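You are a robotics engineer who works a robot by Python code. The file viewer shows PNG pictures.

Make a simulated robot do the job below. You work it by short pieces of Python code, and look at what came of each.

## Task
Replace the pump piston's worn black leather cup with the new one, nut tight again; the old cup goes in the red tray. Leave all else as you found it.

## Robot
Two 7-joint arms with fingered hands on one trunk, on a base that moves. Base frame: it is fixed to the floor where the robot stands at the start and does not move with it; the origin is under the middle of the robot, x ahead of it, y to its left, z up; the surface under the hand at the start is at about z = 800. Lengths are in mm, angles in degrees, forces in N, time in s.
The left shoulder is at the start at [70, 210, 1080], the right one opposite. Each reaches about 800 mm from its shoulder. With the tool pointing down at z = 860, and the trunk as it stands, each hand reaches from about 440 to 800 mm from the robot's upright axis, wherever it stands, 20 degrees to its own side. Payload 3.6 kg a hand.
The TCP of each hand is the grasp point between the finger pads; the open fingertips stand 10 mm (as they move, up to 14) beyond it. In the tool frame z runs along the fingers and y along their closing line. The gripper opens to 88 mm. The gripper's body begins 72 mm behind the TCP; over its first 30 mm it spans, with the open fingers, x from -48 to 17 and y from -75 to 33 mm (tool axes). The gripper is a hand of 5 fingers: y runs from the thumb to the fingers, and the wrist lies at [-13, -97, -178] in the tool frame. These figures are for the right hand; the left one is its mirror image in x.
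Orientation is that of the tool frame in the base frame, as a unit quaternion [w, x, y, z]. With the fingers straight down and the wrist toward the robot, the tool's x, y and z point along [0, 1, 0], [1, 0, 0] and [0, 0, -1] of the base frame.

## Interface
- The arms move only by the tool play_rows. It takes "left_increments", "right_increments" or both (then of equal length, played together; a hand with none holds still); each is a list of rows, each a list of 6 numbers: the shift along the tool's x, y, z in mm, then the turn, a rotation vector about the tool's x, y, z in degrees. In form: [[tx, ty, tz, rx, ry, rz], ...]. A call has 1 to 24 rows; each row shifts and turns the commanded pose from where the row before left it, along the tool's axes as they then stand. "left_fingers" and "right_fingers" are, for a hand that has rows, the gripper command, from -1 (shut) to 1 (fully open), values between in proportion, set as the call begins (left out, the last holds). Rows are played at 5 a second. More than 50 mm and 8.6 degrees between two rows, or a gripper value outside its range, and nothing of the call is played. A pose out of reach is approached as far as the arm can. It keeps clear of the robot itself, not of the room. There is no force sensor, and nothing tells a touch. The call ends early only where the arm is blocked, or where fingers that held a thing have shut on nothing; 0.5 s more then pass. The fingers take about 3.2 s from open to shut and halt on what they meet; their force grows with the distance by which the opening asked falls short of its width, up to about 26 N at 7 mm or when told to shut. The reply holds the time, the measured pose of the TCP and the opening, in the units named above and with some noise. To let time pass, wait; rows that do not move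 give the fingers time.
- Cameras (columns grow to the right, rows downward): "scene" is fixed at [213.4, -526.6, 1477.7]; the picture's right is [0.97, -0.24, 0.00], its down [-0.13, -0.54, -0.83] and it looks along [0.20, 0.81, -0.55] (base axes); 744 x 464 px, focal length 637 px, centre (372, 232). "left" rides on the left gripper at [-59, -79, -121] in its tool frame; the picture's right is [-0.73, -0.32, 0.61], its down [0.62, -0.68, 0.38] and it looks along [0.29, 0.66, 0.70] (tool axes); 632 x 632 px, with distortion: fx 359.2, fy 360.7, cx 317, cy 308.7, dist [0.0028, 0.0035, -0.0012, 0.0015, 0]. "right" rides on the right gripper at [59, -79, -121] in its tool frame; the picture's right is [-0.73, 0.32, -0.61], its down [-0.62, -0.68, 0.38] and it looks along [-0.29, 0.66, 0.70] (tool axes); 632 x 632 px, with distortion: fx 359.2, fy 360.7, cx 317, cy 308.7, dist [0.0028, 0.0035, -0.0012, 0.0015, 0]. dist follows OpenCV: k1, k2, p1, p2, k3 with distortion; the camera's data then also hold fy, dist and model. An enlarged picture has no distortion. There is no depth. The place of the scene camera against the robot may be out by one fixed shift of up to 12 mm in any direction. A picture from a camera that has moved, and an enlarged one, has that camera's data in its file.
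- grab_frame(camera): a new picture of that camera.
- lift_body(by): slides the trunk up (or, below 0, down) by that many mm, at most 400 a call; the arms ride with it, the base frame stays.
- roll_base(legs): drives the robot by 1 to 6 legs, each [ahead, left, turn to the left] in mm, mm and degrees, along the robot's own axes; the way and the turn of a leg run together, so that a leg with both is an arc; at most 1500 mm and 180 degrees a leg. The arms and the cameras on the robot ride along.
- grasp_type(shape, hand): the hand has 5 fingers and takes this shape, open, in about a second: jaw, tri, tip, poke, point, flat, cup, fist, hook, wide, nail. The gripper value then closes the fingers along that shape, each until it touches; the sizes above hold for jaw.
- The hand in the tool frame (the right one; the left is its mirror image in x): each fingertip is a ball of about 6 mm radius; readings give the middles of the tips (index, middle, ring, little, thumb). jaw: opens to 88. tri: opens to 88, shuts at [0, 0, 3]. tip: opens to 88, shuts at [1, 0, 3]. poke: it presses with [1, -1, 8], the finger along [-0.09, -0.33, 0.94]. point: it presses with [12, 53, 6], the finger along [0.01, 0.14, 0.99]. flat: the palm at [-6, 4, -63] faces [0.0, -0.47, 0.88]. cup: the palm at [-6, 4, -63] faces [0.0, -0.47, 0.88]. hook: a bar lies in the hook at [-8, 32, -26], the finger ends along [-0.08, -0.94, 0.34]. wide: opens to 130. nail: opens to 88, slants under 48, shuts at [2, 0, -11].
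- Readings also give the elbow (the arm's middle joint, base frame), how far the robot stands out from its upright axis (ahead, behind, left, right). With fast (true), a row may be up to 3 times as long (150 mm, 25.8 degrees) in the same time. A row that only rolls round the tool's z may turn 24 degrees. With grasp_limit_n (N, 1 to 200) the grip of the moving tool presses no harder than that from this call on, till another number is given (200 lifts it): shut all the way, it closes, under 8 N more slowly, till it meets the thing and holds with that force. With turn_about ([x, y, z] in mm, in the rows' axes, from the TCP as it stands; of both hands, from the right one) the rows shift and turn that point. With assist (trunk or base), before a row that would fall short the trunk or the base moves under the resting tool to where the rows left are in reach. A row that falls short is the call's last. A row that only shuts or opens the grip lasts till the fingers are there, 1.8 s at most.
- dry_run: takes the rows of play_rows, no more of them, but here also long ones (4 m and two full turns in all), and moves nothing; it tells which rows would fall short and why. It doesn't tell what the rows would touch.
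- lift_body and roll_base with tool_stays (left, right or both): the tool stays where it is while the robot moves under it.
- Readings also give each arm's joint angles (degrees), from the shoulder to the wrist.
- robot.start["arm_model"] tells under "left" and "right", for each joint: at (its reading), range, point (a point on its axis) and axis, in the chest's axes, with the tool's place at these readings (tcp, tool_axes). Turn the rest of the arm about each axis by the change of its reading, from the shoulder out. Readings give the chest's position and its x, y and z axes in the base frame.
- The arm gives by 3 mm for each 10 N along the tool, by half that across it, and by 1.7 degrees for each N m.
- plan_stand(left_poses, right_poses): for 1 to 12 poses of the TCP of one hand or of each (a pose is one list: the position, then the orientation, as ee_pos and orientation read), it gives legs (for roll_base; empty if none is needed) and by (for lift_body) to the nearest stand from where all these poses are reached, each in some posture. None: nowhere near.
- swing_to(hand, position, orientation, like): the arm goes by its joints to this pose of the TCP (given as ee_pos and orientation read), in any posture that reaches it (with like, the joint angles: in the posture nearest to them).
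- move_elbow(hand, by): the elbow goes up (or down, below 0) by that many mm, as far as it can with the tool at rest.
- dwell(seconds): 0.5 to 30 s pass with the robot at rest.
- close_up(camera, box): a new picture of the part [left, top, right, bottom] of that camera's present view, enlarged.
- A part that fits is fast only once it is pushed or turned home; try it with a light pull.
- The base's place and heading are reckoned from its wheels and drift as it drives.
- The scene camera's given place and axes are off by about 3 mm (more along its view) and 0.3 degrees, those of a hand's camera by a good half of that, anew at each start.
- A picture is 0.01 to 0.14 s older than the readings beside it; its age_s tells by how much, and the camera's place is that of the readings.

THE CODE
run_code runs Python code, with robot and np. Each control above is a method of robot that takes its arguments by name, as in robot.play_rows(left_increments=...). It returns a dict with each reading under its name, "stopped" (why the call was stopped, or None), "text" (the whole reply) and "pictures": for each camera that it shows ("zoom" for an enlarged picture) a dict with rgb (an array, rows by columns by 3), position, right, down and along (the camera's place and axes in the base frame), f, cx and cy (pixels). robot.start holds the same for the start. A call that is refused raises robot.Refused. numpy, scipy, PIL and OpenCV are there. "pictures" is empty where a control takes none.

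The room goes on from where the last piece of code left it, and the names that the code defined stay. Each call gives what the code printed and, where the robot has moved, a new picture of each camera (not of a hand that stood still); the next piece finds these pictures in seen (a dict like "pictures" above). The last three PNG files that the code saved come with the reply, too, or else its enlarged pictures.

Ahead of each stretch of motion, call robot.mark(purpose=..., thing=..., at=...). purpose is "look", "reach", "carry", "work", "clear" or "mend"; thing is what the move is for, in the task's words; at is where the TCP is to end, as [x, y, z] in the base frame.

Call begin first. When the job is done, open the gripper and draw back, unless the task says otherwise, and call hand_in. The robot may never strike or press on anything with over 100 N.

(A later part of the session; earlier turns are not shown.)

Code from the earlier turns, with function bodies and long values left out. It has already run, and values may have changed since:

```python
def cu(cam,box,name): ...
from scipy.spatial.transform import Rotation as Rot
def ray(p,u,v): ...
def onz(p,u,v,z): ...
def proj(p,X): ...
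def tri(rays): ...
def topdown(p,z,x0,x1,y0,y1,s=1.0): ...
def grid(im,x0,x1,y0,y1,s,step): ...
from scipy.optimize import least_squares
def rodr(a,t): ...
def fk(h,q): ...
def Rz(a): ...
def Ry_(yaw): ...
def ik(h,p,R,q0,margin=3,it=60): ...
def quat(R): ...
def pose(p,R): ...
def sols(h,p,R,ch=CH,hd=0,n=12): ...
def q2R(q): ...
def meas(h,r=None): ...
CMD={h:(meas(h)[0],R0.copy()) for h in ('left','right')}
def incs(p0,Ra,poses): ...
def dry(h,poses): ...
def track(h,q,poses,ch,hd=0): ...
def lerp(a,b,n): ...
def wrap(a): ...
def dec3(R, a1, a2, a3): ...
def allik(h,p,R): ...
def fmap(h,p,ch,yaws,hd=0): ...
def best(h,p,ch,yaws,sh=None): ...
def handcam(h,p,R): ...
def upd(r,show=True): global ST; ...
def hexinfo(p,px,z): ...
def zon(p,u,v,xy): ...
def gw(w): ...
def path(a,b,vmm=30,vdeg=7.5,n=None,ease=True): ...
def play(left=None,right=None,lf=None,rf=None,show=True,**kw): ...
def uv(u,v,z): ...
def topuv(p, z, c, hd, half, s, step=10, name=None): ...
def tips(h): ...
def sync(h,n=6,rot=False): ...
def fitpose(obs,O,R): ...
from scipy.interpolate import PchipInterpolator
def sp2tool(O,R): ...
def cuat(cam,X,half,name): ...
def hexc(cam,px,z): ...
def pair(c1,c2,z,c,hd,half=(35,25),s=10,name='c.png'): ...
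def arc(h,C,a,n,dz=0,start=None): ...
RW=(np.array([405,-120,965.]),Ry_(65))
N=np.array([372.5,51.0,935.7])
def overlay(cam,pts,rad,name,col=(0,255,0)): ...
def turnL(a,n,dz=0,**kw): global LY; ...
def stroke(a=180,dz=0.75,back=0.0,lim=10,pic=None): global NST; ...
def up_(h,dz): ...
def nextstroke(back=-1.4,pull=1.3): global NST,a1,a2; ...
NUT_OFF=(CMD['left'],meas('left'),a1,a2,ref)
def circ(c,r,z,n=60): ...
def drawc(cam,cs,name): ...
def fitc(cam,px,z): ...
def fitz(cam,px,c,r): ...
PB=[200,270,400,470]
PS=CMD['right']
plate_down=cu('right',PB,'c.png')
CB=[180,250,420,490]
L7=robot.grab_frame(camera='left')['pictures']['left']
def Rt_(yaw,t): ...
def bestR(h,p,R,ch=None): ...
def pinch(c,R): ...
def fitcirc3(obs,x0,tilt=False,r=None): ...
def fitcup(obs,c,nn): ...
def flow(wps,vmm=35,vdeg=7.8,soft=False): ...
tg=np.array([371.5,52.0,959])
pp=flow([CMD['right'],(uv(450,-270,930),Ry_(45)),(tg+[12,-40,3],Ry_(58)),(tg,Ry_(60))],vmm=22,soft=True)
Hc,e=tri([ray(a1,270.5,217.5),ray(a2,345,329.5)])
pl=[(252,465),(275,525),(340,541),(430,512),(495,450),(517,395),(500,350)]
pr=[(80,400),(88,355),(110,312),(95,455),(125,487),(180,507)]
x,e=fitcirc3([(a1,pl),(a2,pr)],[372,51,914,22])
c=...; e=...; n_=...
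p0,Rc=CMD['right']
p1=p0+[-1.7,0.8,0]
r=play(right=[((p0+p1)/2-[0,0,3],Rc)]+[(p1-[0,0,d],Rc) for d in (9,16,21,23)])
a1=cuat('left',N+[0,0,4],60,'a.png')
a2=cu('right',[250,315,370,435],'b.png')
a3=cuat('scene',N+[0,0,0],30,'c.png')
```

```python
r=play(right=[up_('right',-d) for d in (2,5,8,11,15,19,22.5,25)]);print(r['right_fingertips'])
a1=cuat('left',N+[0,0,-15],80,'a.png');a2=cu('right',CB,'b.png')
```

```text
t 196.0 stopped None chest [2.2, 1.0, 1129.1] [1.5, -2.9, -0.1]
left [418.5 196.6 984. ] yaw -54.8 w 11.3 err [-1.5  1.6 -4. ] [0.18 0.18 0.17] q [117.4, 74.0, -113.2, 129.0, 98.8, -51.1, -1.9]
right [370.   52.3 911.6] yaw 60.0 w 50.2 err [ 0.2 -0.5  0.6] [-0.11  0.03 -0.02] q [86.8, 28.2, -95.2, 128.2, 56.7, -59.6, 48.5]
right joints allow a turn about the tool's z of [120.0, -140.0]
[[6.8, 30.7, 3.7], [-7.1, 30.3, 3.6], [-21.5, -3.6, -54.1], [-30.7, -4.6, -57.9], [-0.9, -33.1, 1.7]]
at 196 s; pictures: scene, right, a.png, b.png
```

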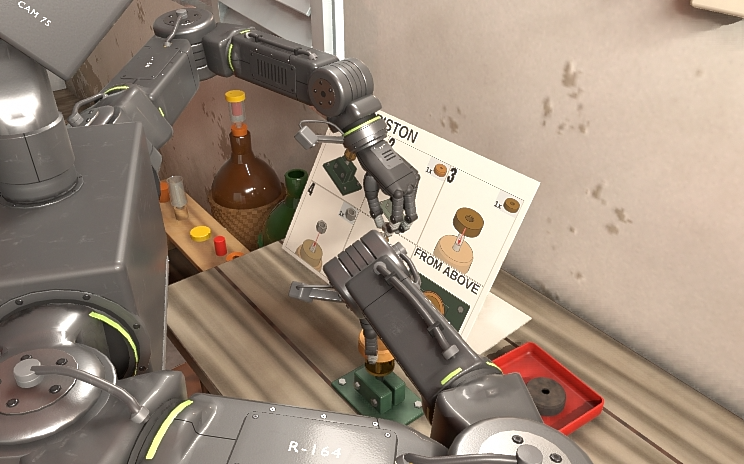

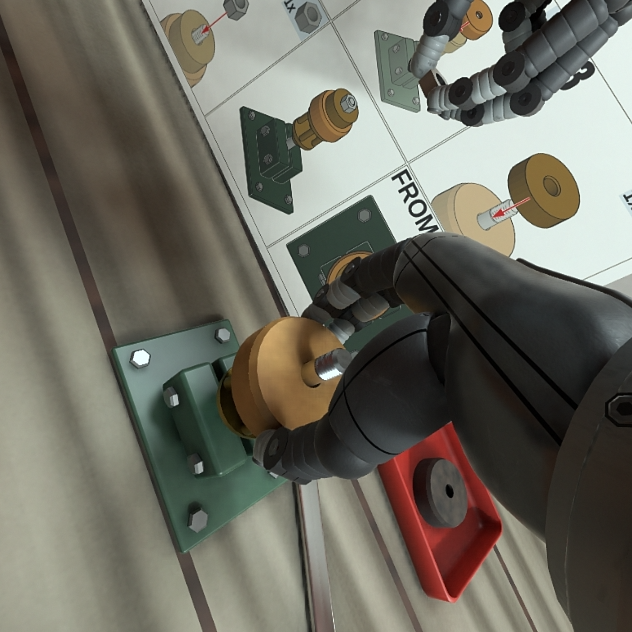

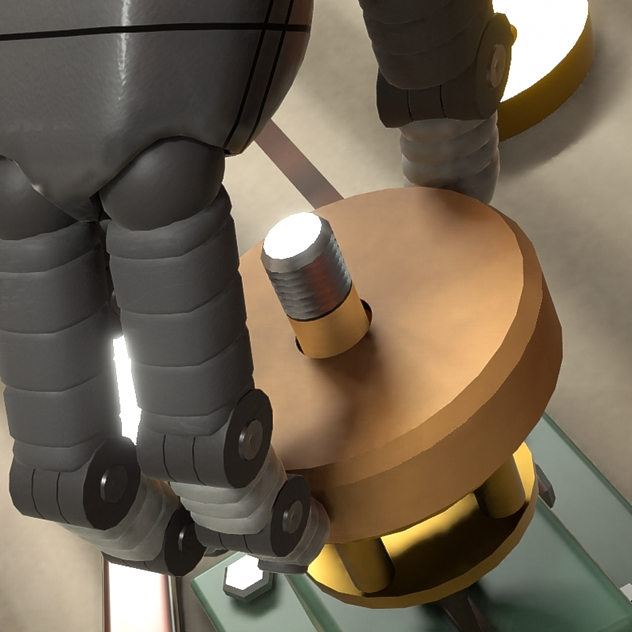

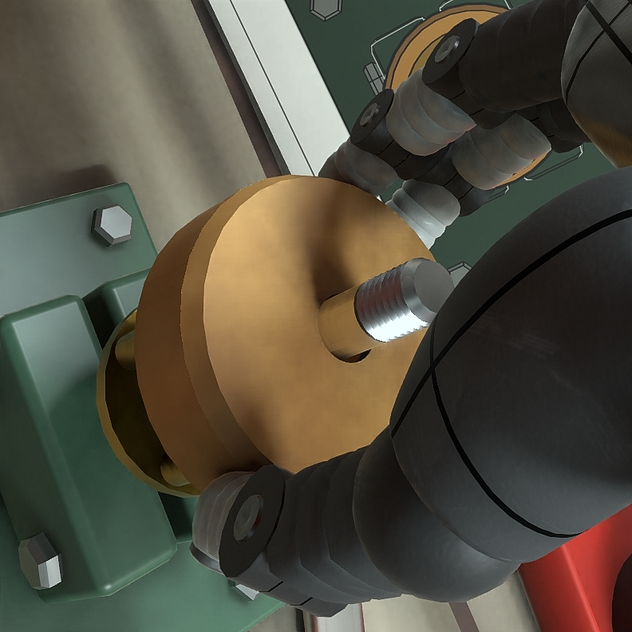

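```python
robot.mark(purpose='clear',thing='new cup',at=(CMD['right'][0]+[0,0,45]).tolist())
play(right=[CMD['right']],rf=gw(68),show=False)
PC=onz(plate_down,318,322,813.0);print(PC,PS[0],tri([ray(plate_down,318,322),ray(L7,527.5,100.5)]))
p0,Rc=CMD['right']
robot.mark(purpose='reach',thing='brass plate',at=PS[0].tolist())
r=play(right=flow([CMD['right'],(p0+[0,0,30],Rc),(p0+[0,-14,48],Rc),(p0+[-6,-95,38],Rc),(PS[0]+[0,0,50],Rc),(PS[0]+[0,0,16],Rc)],vmm=28),rf=gw(64))
a2=cu('right',[170,280,370,480],'b.png');a1=cuat('left',PS[0]+[0,0,8],40,'a.png')
```

```text
[ 360.49 -119.11  813.  ] [ 360.  -120.   812.7] (array([ 359.37, -119.5 ,  814.21]), [0.20807020465196988, 0.20807020465193116])
t 201.7 stopped None chest [2.5, -0.5, 1130.2] [1.5, -2.9, -0.1]
left [418.4 195.7 984.3] yaw -54.8 w 10.9 err [-1.6  0.7 -3.7] [0.18 0.18 0.17] q [117.3, 74.0, -113.2, 128.9, 98.8, -51.1, -1.9]
right [ 362.5 -119.9  830. ] yaw 60.0 w 65.9 err [2.5 0.1 1.3] [-0.11  0.03 -0.02] q [75.2, 64.2, -102.1, 135.4, 53.7, -41.9, 21.5]
right joints allow a turn about the tool's z of [50.0, -210.0]
at 202 s; pictures: scene, right, b.png, a.png
```

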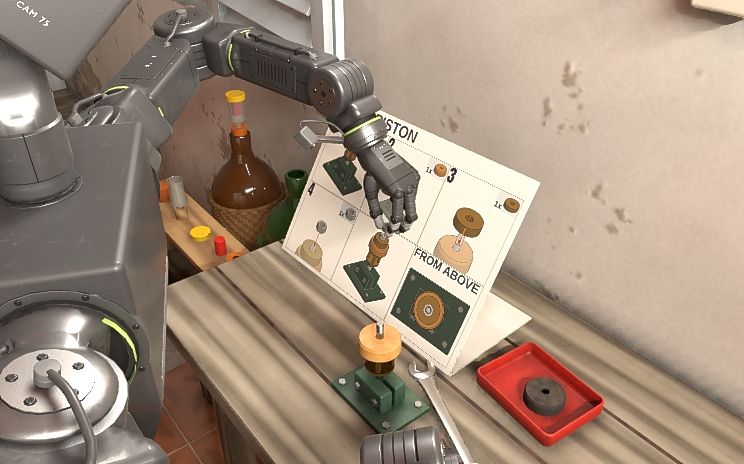

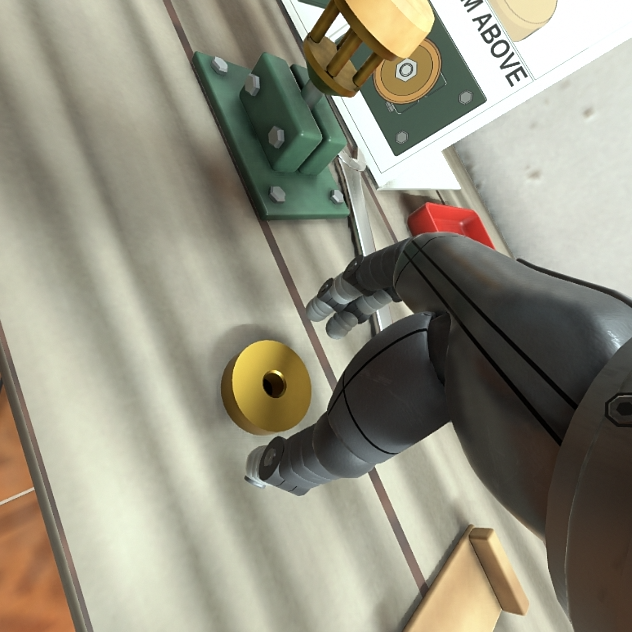

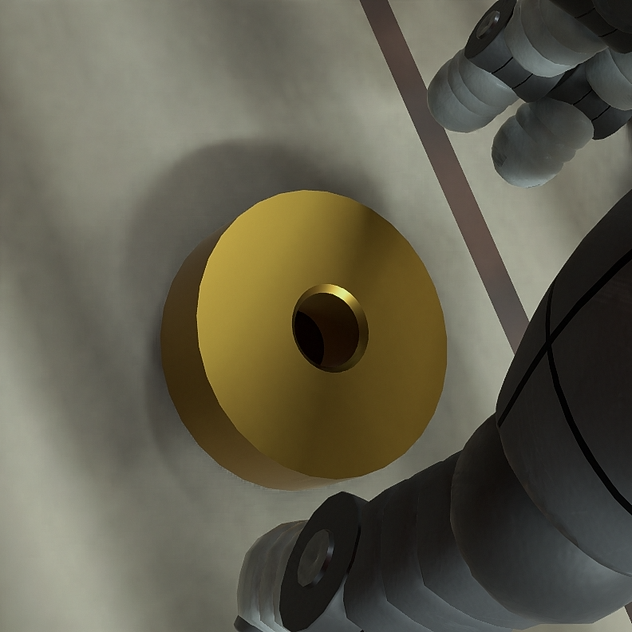

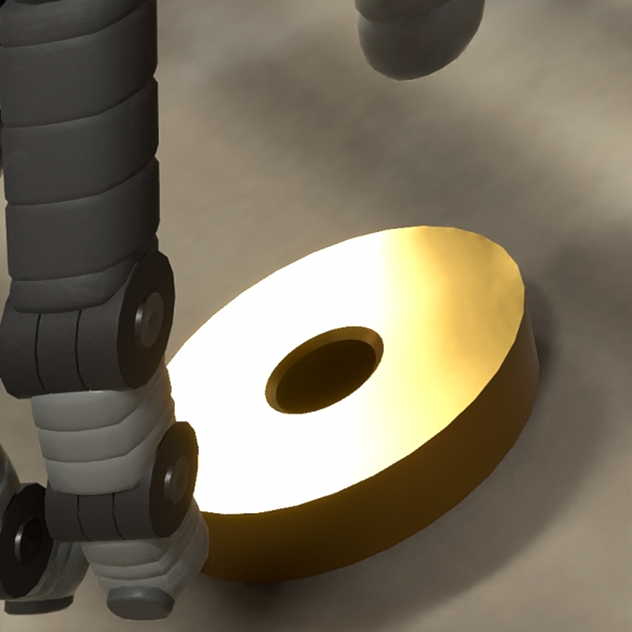

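```python
PC,e=tri([ray(a1,324,369.5),ray(a2,330.5,328)]);print(PC,e,fitc(a2,[(197,320),(305,190),(447,345),(340,478),(228,222),(232,428),(405,232)],PC[2]))
d=PC+[0,0,-2.2]-meas('right')[0];print(d)
r=play(right=path(CMD['right'],(CMD['right'][0]+d,CMD['right'][1]),vmm=7),rf=gw(50),show=False)
r=play(right=[CMD['right']],rf=-1,grasp_limit_n=8);print(r['right_fingertips'])
a2=cu('right',PB,'a.png')
r=play(right=[up_('right',d) for d in (1,3,7,12)]);print(r['right_fingertips'])
a2=cu('right',PB,'b.png')
```

```text
[ 360.7  -120.33  812.53] [0.21385135973121078, 0.21385135973118902] [ 360.53 -120.05   20.97]
[ -1.8   -0.43 -19.67]
t 205.3 stopped None chest [2.4, -0.3, 1130.2] [1.5, -2.9, -0.1]
left [418.4 195.9 984.3] yaw -54.8 w 10.5 err [-1.6  0.9 -3.7] [0.18 0.18 0.17] q [117.3, 74.0, -113.2, 128.9, 98.8, -51.1, -1.9]
right [ 360.1 -120.   809.5] yaw 60.0 w 35.1 err [1.9  0.43 0.47] [-0.08  0.14 -0.02] q [72.0, 63.6, -102.8, 133.7, 49.8, -40.1, 22.2]
right joints allow a turn about the tool's z of [50.0, -210.0]
[[7.1, 22.8, 2.9], [-7.1, 20.8, 1.8], [-20.6, -5.8, -51.9], [-29.9, -7.3, -56.2], [0.0, -24.9, 1.6]]
t 206.8 stopped None chest [2.6, -0.6, 1130.2] [1.5, -2.9, -0.1]
left [418.4 195.7 984.4] yaw -54.8 w 10.5 err [-1.6  0.7 -3.6] [0.18 0.18 0.17] q [117.4, 74.0, -113.2, 128.9, 98.8, -51.1, -1.9]
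right [ 359.5 -120.3  820.1] yaw 60.0 w 33.9 err [ 1.3   0.13 -0.93] [-0.19  0.17 -0.02] q [73.4, 64.2, -102.1, 135.1, 51.7, -41.4, 21.9]
right joints allow a turn about the tool's z of [50.0, -210.0]
[[7.9, 22.9, 2.8], [-7.1, 20.8, 1.8], [-20.5, -4.1, -54.5], [-31.8, -5.0, -59.2], [0.2, -25.0, 2.9]]
at 207 s; pictures: scene, right, a.png, b.png
```

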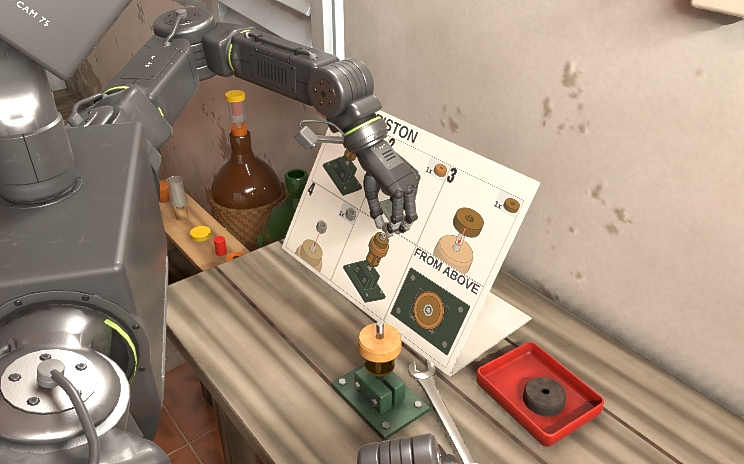

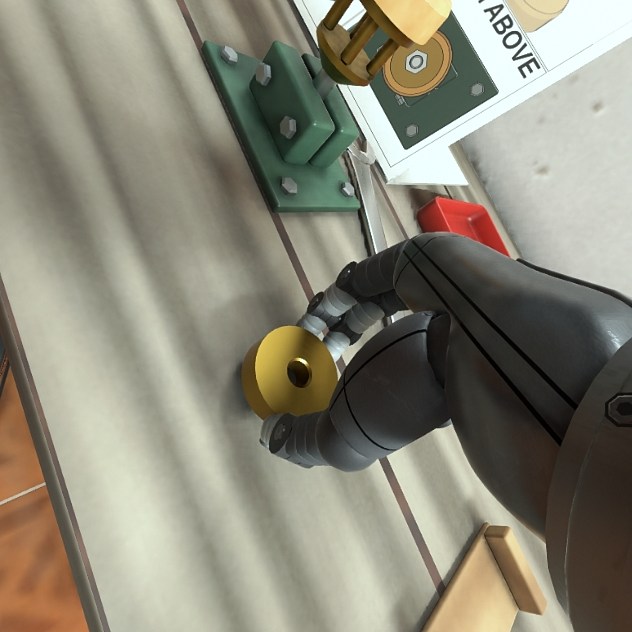

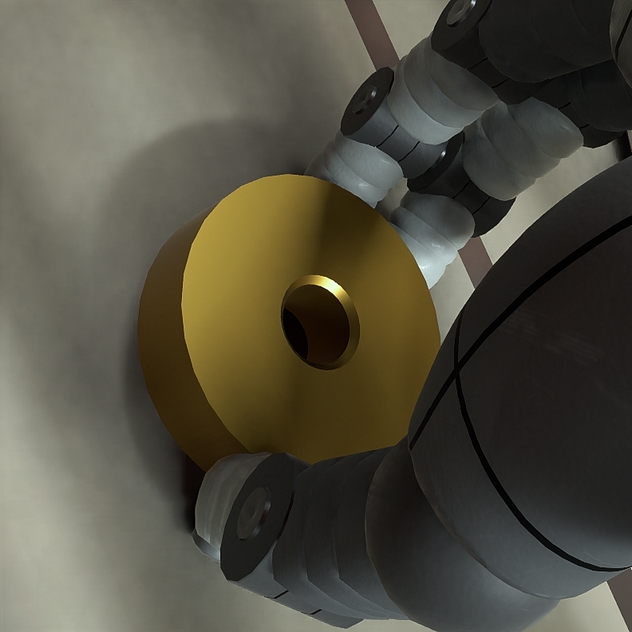

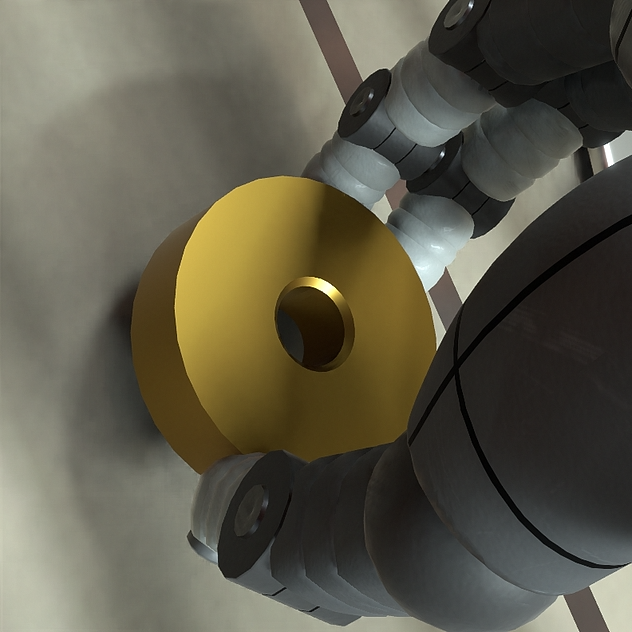

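```python
tg=np.array([372.5,52.3,953])
robot.mark(purpose='carry',thing='brass plate',at=(tg-[0,0,27]).tolist())
p0,Rc=CMD['right']
pp=flow([CMD['right'],(tg+[-8,-105,-25],Rc),(tg+[-3,-35,5],Rc),(tg,Rc)],vmm=22,soft=True);print(len(pp))
r=play(right=pp);print(r['right_fingertips'])
a1=cuat('left',N+[0,0,0],85,'a.png');a2=cu('right',CB,'b.png');a3=cuat('scene',N+[0,0,0],35,'c.png')
```

```text
14
t 210.8 stopped None chest [1.9, 0.8, 1131.1] [1.5, -2.9, -0.1]
left [418.  197.  984.1] yaw -54.8 w 10.5 err [-2.   2.  -3.9] [0.18 0.18 0.17] q [117.4, 74.0, -113.2, 129.0, 98.8, -51.1, -1.9]
right [374.5  52.4 952.2] yaw 60.0 w 33.8 err [ 2.   0.1 -0.8] [-0.22  0.06 -0.02] q [90.7, 28.5, -90.4, 128.1, 64.6, -62.1, 46.2]
right joints allow a turn about the tool's z of [120.0, -120.0]
[[7.0, 22.7, 4.2], [-7.1, 20.8, 1.8], [-20.5, -4.1, -54.5], [-31.8, -5.0, -59.2], [0.2, -25.0, 2.9]]
at 211 s; pictures: scene, right, a.png, b.png, c.png
```

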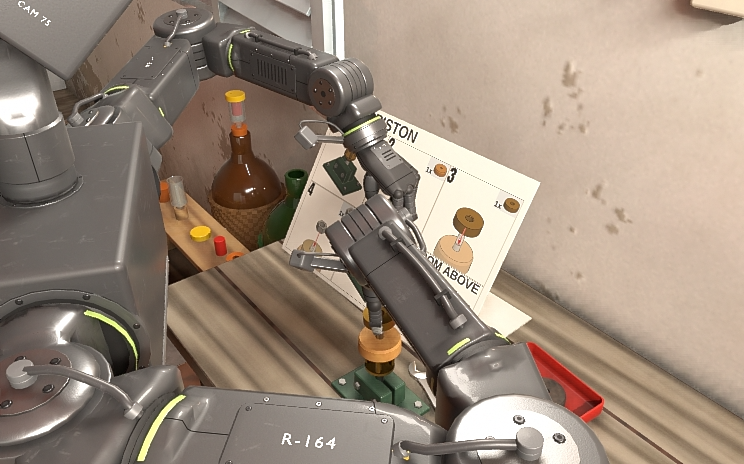

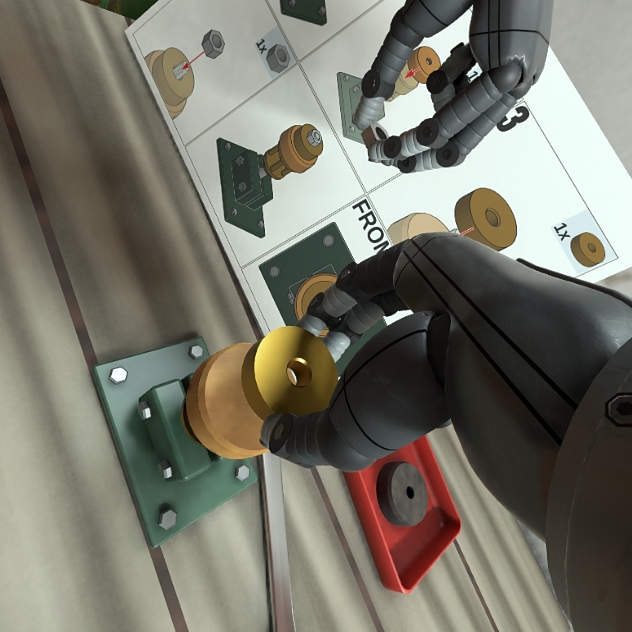

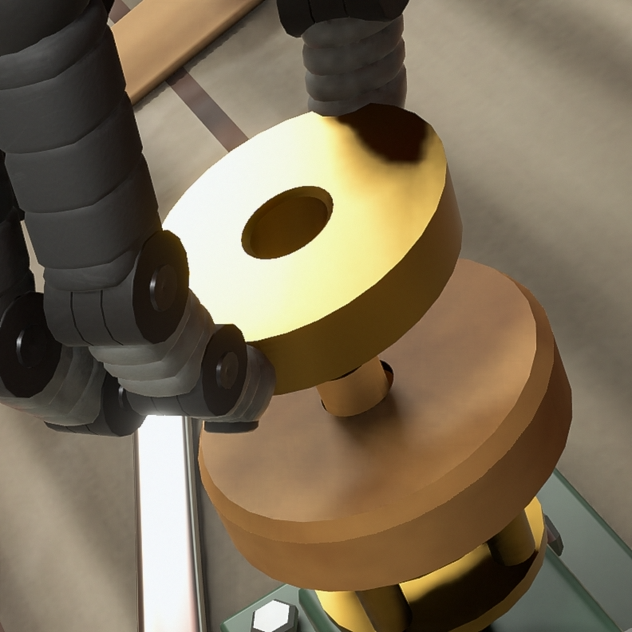

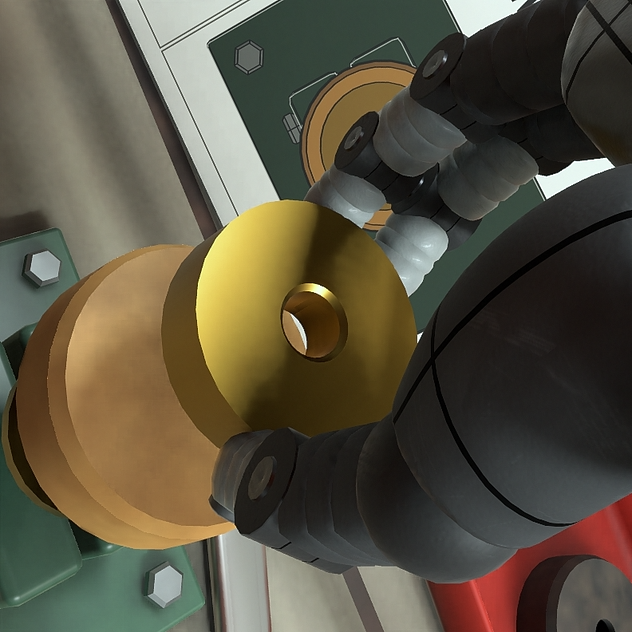

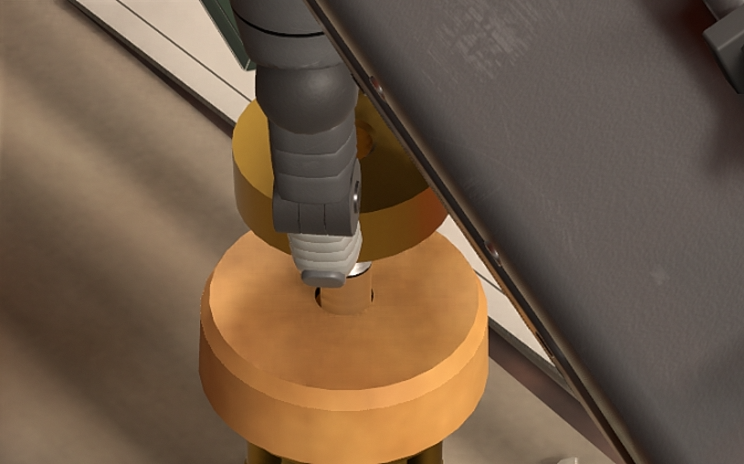

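```python
Hc,e=tri([ray(a1,287,222.5),ray(a2,314.5,322)]);print(Hc,e)
c,n_,e=fitcup([(a1,20.7,0,[(370,102),(430,122),(446,170),(410,248),(340,308),(260,340),(165,220),(230,148),(300,112)]),(a2,20.7,0,[(196,305),(215,235),(288,199),(360,226),(416,335),(215,385),(250,425)])],Hc,np.array([0,0,1.]));print(c,n_,e)
cl=[(203,450),(240,505),(320,522),(420,492),(500,425),(536,345),(510,280)];cr=[(66,380),(80,318),(122,264),(170,246),(85,453),(140,510),(200,526)]
x,e=fitcirc3([(a1,cl),(a2,cr)],[372,51,917,25.5]);print(x[:4],e,fitc(a1,cl,x[2]),fitc(a2,cr,x[2]),onz(a1,356,388,x[2]))
print('scene',onz(a3,341,141,Hc[2]),onz(a3,345.5,295,x[2]))
```

```text
[370.3   52.2  956.01] [0.9344039196199297, 0.934403919620018]
[370.2   51.74 956.4 ] [-0.05  0.03  1.  ] 1.3851777313482903
[370.95  51.64 918.15  25.94] 0.7165834292133199 [371.24  51.55  25.89] [370.08  51.69  25.64] [371.52  51.33 918.15]
scene [366.42  55.38 956.01] [367.23  54.11 918.15]
at 211 s; pictures: none, as the robot has not moved
```

```python
p0,Rc=CMD['right'];p1=p0+[0.7,-0.5,0];R1_=Rot.from_rotvec(0.6*np.cross(n_,[0,0,1])).as_matrix()@Rc
r=play(right=[(p1-[0,0,d],R1_) for d in (2,5,7.5,10,13,17,21,24.5,27)]);print(r['right_fingertips'])
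a1=cuat('left',N+[0,0,-5],75,'a.png');a2=cu('right',PB,'b.png')
```

```text
t 212.9 stopped None chest [3.9, 1.4, 1130.7] [1.5, -2.9, -0.1]
left [418.2 197.  984. ] yaw -54.8 w 10.5 err [-1.8  2.  -4. ] [0.18 0.18 0.17] q [117.3, 74.1, -113.3, 129.0, 98.7, -51.0, -1.8]
right [373.5  51.9 927.1] yaw 60.1 w 33.8 err [0.3 0.1 1.1] [-0.02 -0.01  0.09] q [87.5, 29.4, -93.1, 127.6, 61.1, -58.9, 46.3]
right joints allow a turn about the tool's z of [130.0, -130.0]
[[7.0, 22.7, 4.2], [-7.1, 20.8, 1.8], [-20.5, -4.1, -54.5], [-31.8, -5.0, -59.2], [-0.3, -24.3, 2.8]]
at 213 s; pictures: scene, right, a.png, b.png
```

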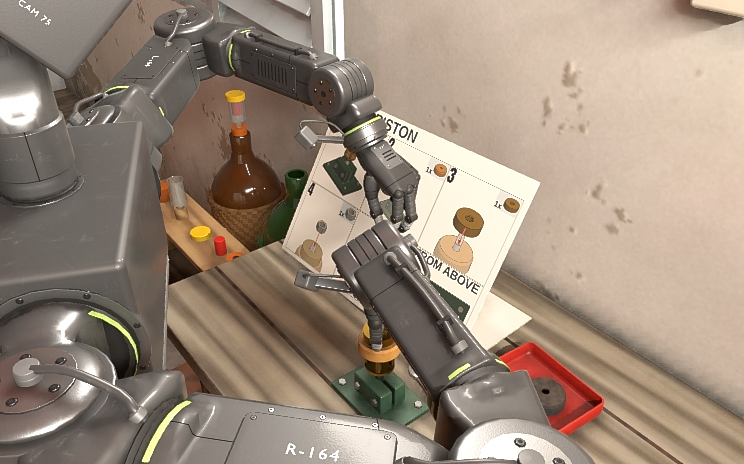

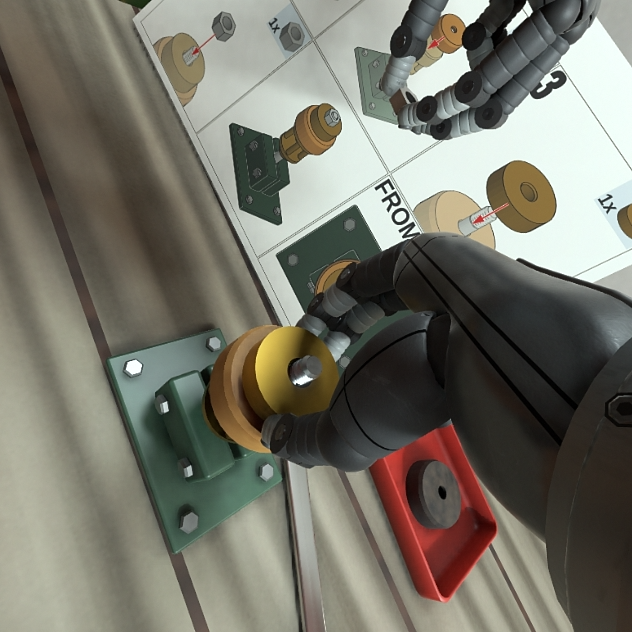

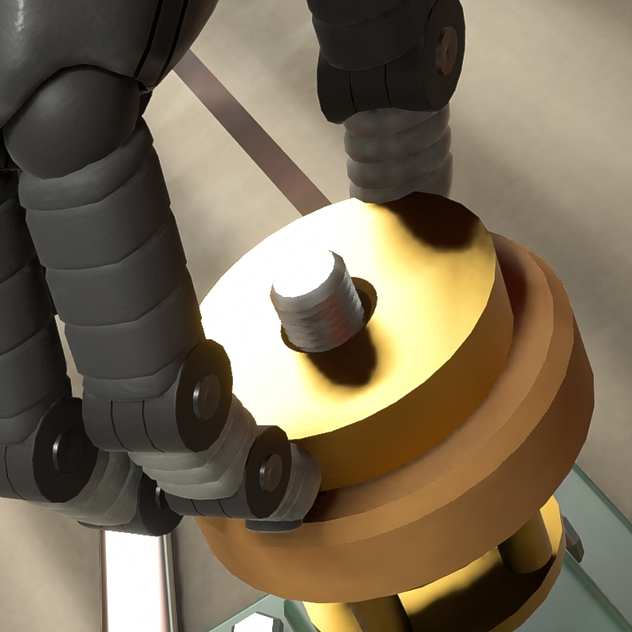

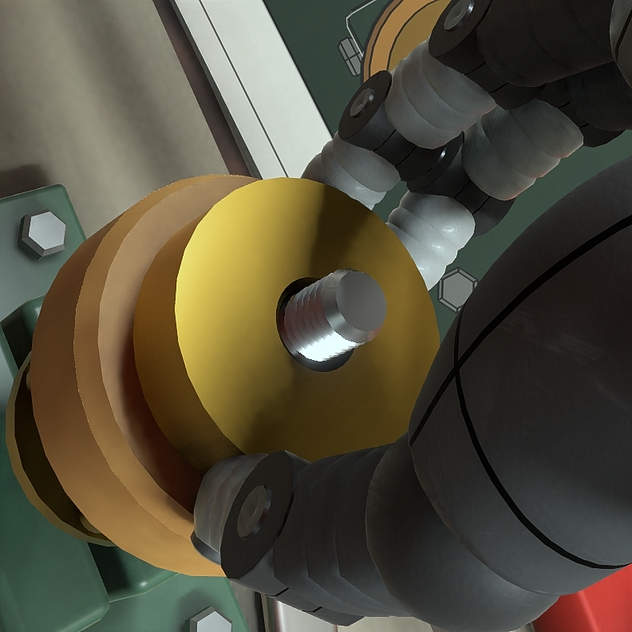

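```python
robot.mark(purpose='clear',thing='brass plate',at=RW[0].tolist())
play(right=[CMD['right']],rf=gw(54),show=False)
p0,Rc=CMD['right']
RW=(np.array([405,-115,958.]),Ry_(65))
play(right=flow([CMD['right'],(p0+[0,0,20],Rc),(p0+[3,-16,34],Ry_(60)),RW],vmm=28),show=False)
robot.mark(purpose='carry',thing='nut',at=NUT_OFF[1][0].tolist())
upd(robot.lift_body(by=131,tool_stays='both'))
a1=cu('left',[270,325,380,435],'a.png');a2=cuat('right',meas('left')[0],35,'b.png')
```

```text
t 219.7 stopped None chest [2.8, 0.4, 1256.2] [1.5, -2.9, -0.1]
left [417.8 195.6 984.9] yaw -54.7 w 10.4 err [-2.2  0.6 -3.1] [0.18 0.18 0.28] q [102.4, 70.7, -123.5, 126.2, 78.7, -33.3, 2.3]
right [ 406.9 -115.9  957. ] yaw 65.0 w 54.7 err [ 1.9 -0.9 -1. ] [-0.11  0.02  0.04] q [76.3, 59.8, -99.2, 125.1, 69.0, -40.1, 4.5]
at 220 s; pictures: scene, right, a.png, b.png
```

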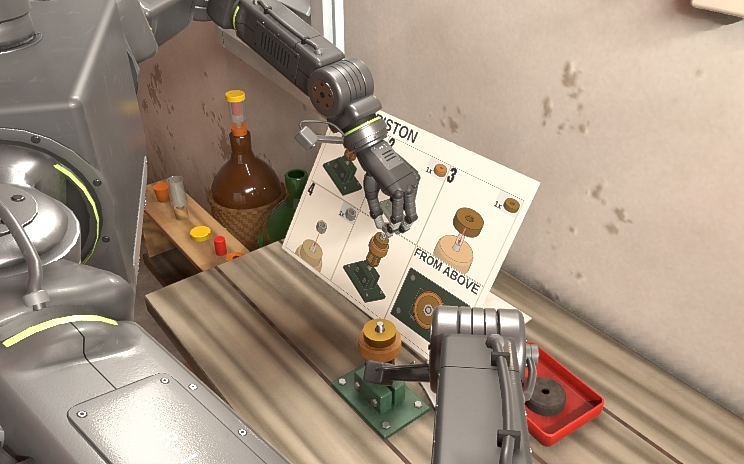

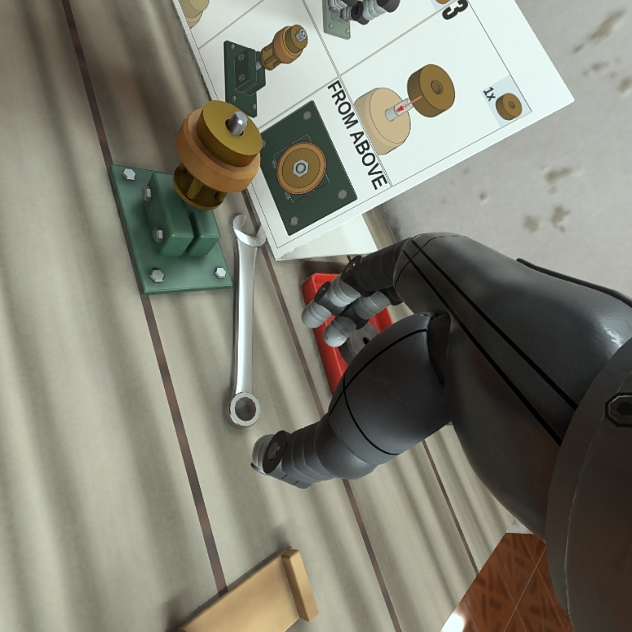

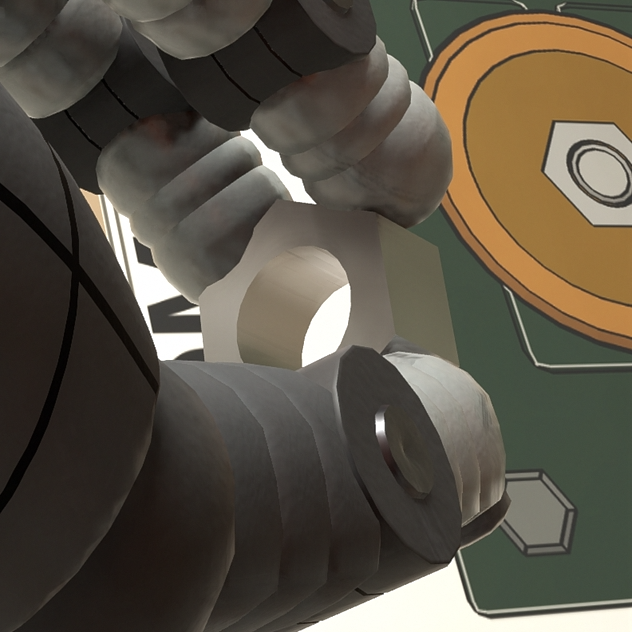

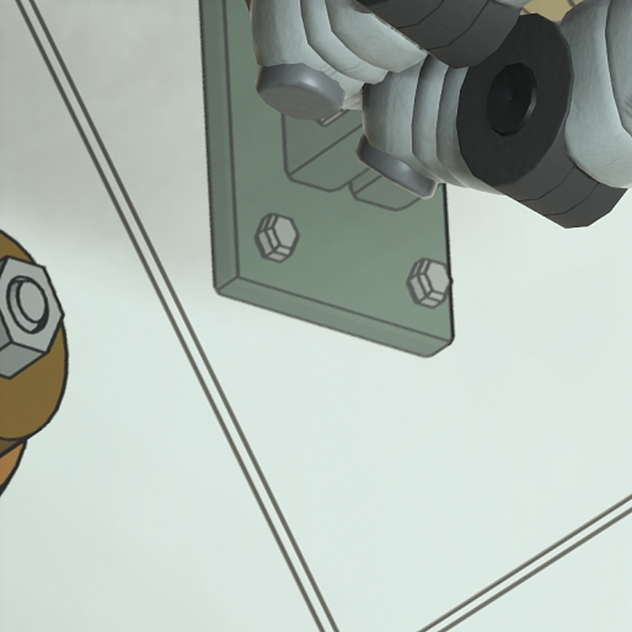

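```python
tg=(NUT_OFF[0][0]+[0,0,6],Ry_(-18))
pp=flow([CMD['left'],(tg[0]+[6,18,12],Ry_(-23)),tg],vmm=20,soft=True);print(dry('left',pp)['text'].split('\n')[0])
r=play(left=pp);LY=-18.;print(r['left_fingertips'])
a1=cu('left',[275,320,395,440],'a.png');a2=cuat('right',N+[0,0,7],45,'b.png');a3=cuat('scene',N+[0,0,7],22,'c.png')
```

```text
every row is in reach
t 223.2 stopped None chest [1.6, 0.2, 1256.3] [1.5, -2.9, -0.1]
left [368.9  54.2 948.9] yaw -18.0 w 10.4 err [-1.9  0.9 -3.2] [0.12 0.23 0.02] q [81.5, 37.2, -112.7, 137.8, 26.5, -77.8, 95.4]
right [ 406.7 -116.4  956.7] yaw 65.0 w 54.7 err [ 1.7 -1.4 -1.3] [-0.11  0.02  0.04] q [76.4, 59.7, -99.1, 125.3, 69.0, -40.2, 4.7]
left joints allow a turn about the tool's z of [60.0, -70.0]
[[-6.7, 7.2, 3.1], [7.9, 11.2, 3.4], [20.2, -4.6, -50.1], [30.7, -4.7, -55.5], [0.7, -14.0, 3.3]]
at 223 s; pictures: scene, left, a.png, b.png, c.png
```

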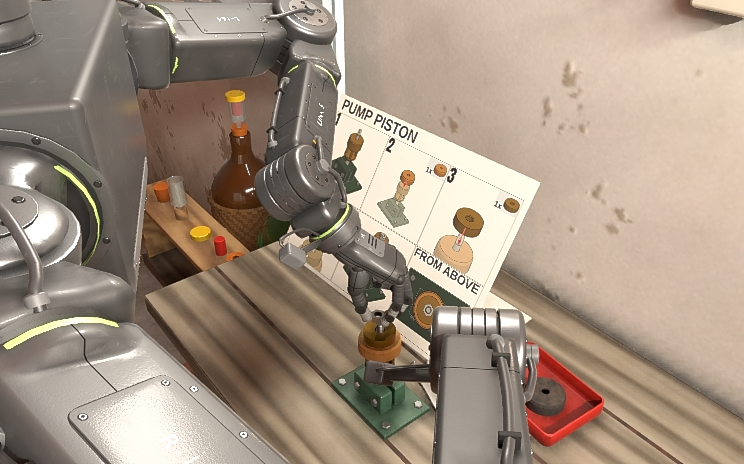

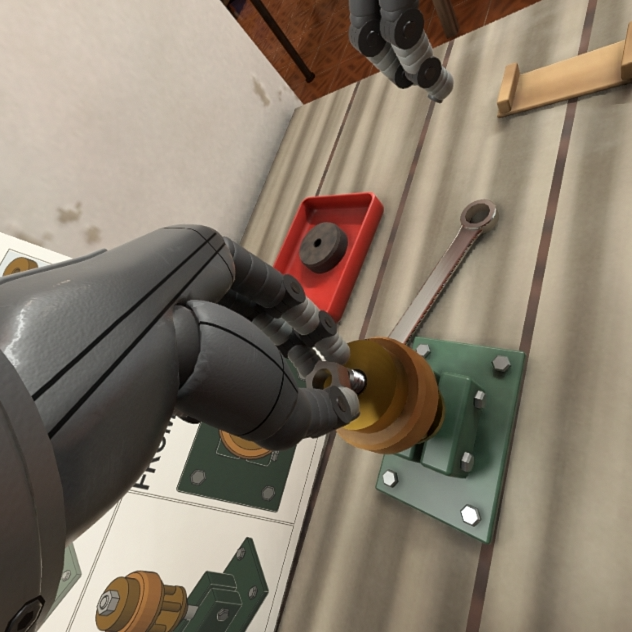

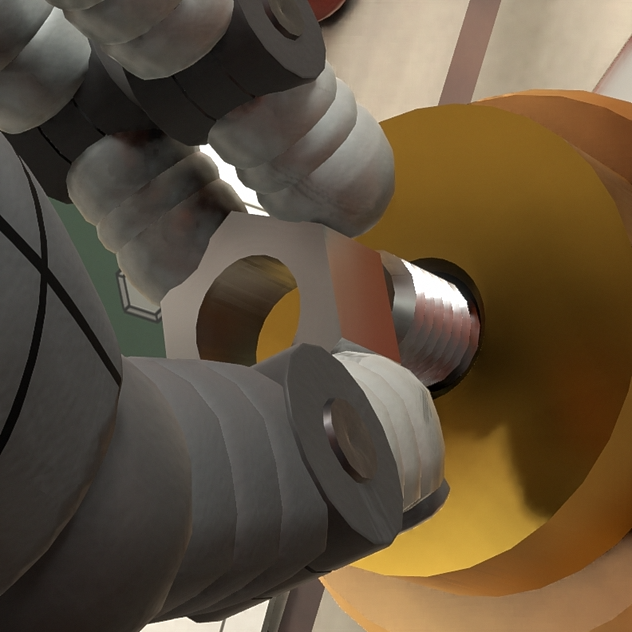

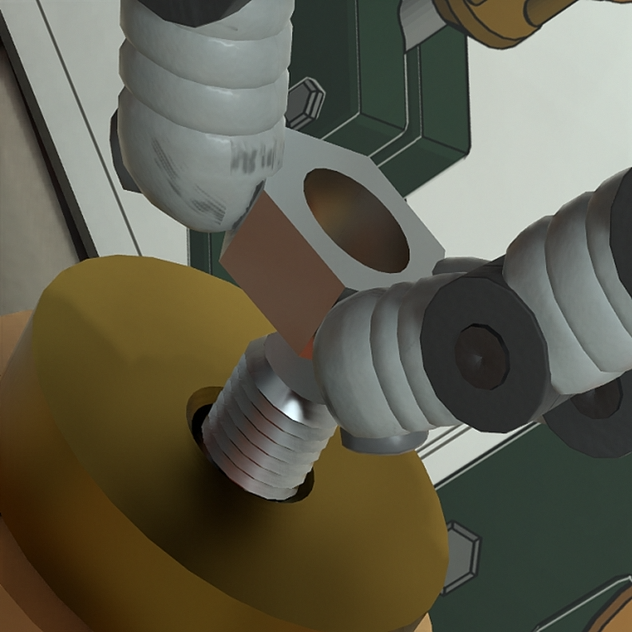

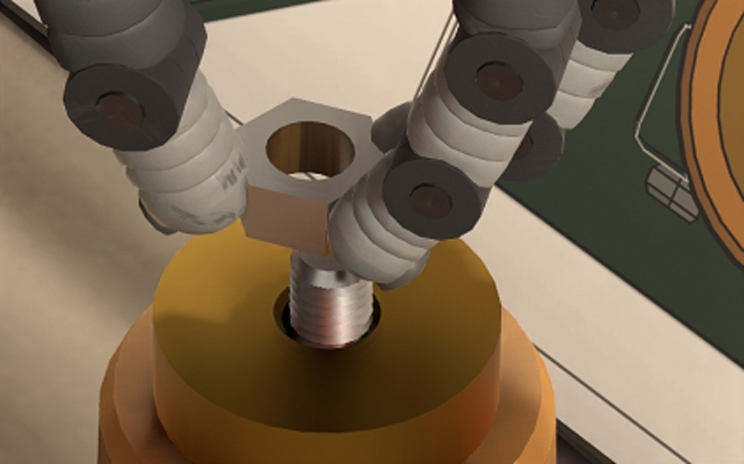

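```python
def shifted(cam,X,px):
    c=dict(cam);d=np.array(px)-proj(cam,X)[0];c['cx']=cam['cx']+d[0];c['cy']=cam['cy']+d[1];return c
H0,e=tri([ray(a1,428,329),ray(a2,250,443)]);print(H0,e)
cl_,cr_,cs_=shifted(a1,H0,(428,329)),shifted(a2,H0,(250,443)),shifted(a3,H0,(327,313))
def hexpt(k,low=0): a=np.radians(60*k);return np.array([9.815*np.cos(a),9.815*np.sin(a),-7.6*low])
ob=[(cr_,hexpt(0),(264,188)),(cr_,hexpt(1),(342,288)),(cr_,hexpt(3),(444,248)),(cr_,hexpt(4),(370,155)),(cr_,hexpt(0,1),(220,258)),(cr_,np.zeros(3),(357,220)),
(cs_,hexpt(0),(248,186)),(cs_,hexpt(1),(329,201)),(cs_,hexpt(0,1),(246,236)),(cs_,hexpt(1,1),(327,254)),(cs_,hexpt(4),(291,97)),(cs_,hexpt(3),(371,114)),(cs_,np.zeros(3),(310,150)),
(cl_,hexpt(0),(341,338)),(cl_,hexpt(1),(324,226)),(cl_,hexpt(2),(231,210)),(cl_,hexpt(3),(161,305)),(cl_,hexpt(1,1),(380,250)),(cl_,hexpt(0,1),(401,363))]
def fitnut(ob,c,ang):
    def f(x):
        R=Rot.from_rotvec(x[3:]).as_matrix()@Rz(ang);return np.concatenate([np.cross(c+x[:3]+R@m-ray(cam,*px)[0],ray(cam,*px)[1]) for cam,m,px in ob])
    s=least_squares(f,np.zeros(6));return c+s.x[:3],Rot.from_rotvec(s.x[3:]).as_matrix()@Rz(ang),np.abs(s.fun).max()
cn,Rn,e=fitnut(ob,H0+[0,0,22],210);print(cn,Rn[:,2],np.degrees(np.arctan2(Rn[1,0],Rn[0,0])),e)
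St,e=tri([ray(cr_,303,362),ray(cs_,331,250)]);print(St,e)
for z in (937.5,938.5): print(onz(cr_,303,362,H0[2]+z-928.5),onz(cs_,331,250,H0[2]+z-928.5))
```

```text
[372.78  51.96 926.66] [0.370947796570393, 0.3709477965704161]
[371.94  57.09 948.56] [0.01 0.01 1.  ] -151.70777854355296 0.7626093691672367
[372.86  51.   937.54] [0.03230846532305996, 0.03230846532312253]
[373.51  53.85 935.66] [373.45  53.01 935.66]
[373.14  52.33 936.66] [373.15  51.94 936.66]
at 223 s; pictures: none, as the robot has not moved
```

```python
p0,Rc=CMD['left'];d=np.array([1.2,-5.0,0])
r=play(left=[(p0+d*0.5+[0,0,-0.5],Rc),(p0+d+[0,0,-2],Rc),(p0+d+[0,0,-3.2],Rc)])
a1=cu('left',[275,320,395,440],'a.png');a2=cuat('right',N+[0,0,7],45,'b.png');a3=cuat('scene',N+[0,0,7],22,'c.png')
```

```text
t 224.1 stopped None chest [1.6, 0.2, 1256.3] [1.5, -2.9, -0.1]
left [370.1  47.8 945.9] yaw -18.1 w 10.4 err [-1.9 -0.5 -3. ] [ 0.05  0.32 -0.07] q [84.4, 34.9, -116.1, 136.9, 26.6, -76.4, 98.7]
right [ 406.6 -116.3  956.7] yaw 65.0 w 54.7 err [ 1.6 -1.3 -1.3] [-0.11  0.02  0.04] q [76.4, 59.7, -99.1, 125.3, 69.0, -40.2, 4.7]
left joints allow a turn about the tool's z of [60.0, -70.0]
at 224 s; pictures: scene, left, a.png, b.png, c.png
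```

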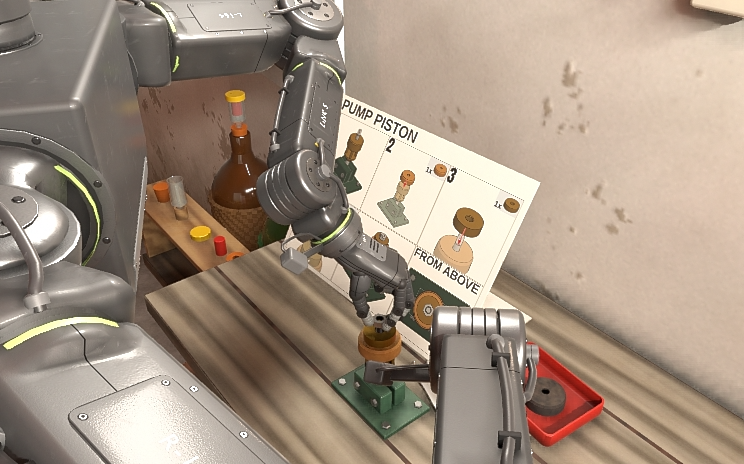

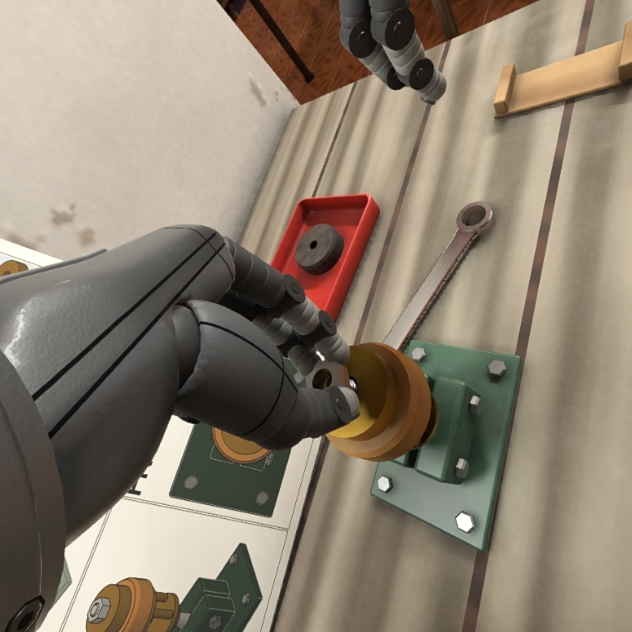

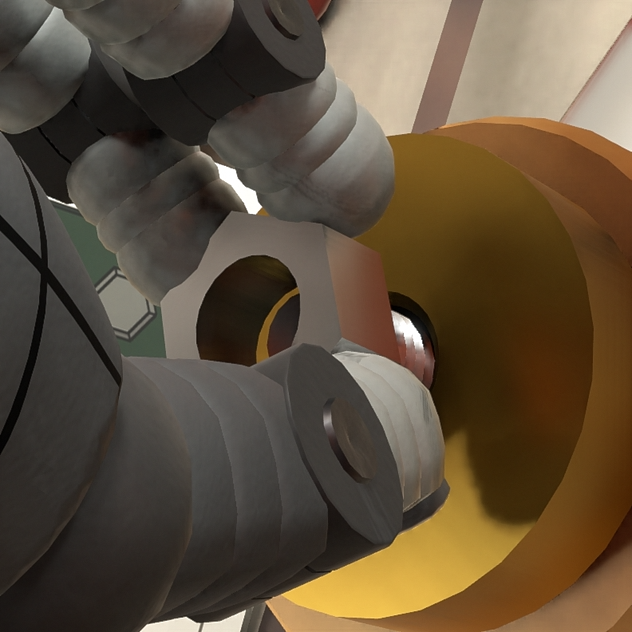

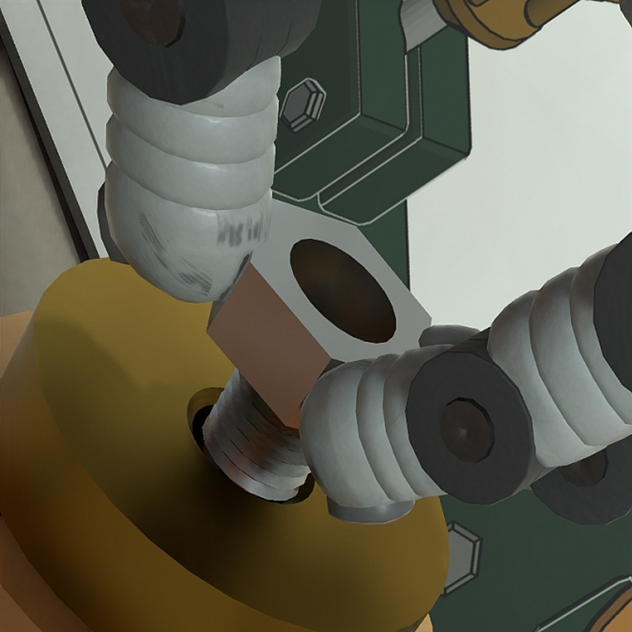

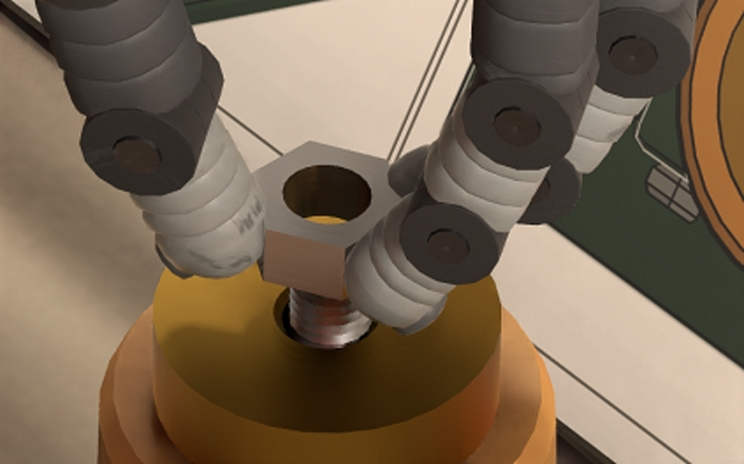

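```python
cl_,cr_,cs_=shifted(a1,H0,(380,363)),shifted(a2,H0,(251,445)),shifted(a3,H0,(327,313))
cn,e=tri([ray(cl_,248,315),ray(cr_,343,291),ray(cs_,327,194)]);print(cn,e,cn-[373.15,52.1,936.7+7.6])
p,R=meas('left');print(R.T@(tri([ray(a1,248,315),ray(a2,343,291)])[0]-p))
```

```text
[372.87  52.43 945.17] [0.4054285286654241, 0.2825667878872858, 0.1793903514435751] [-0.28  0.33  0.87]
[4.46 1.59 0.18]
at 224 s; pictures: none, as the robot has not moved
```

```python
p,R=meas('left');print(R.T@(onz(a1,264,325.6,p[2]+0.7)-p))
p0,Rc=CMD['left'];d=np.array([0.25,-0.3,0])
robot.mark(purpose='work',thing='nut',at=(p0+[0,0,-5]).tolist())
r=play(left=[(p0+d+[0,0,-z],Rc) for z in (1,2.5,4,5.2)],grasp_limit_n=6)
a1=cu('left',[275,320,395,440],'a.png');a2=cuat('right',N+[0,0,7],45,'b.png');a3=cuat('scene',N+[0,0,7],22,'c.png')
```

```text
[ 3.11 -0.62 -0.7 ]
t 225.2 stopped None chest [1.5, -0.1, 1256.4] [1.5, -2.9, -0.1]
left [370.2  50.3 941.4] yaw -18.1 w 11.5 err [-2.05  2.3  -2.3 ] [ 0.03  0.16 -0.07] q [83.7, 34.8, -116.4, 136.3, 25.6, -76.2, 98.7]
right [ 406.6 -116.6  956.7] yaw 65.0 w 54.7 err [ 1.6 -1.6 -1.3] [0.   0.   0.04] q [76.4, 59.7, -99.1, 125.3, 69.0, -40.2, 4.7]
left joints allow a turn about the tool's z of [60.0, -70.0]
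at 225 s; pictures: scene, left, a.png, b.png, c.png
```

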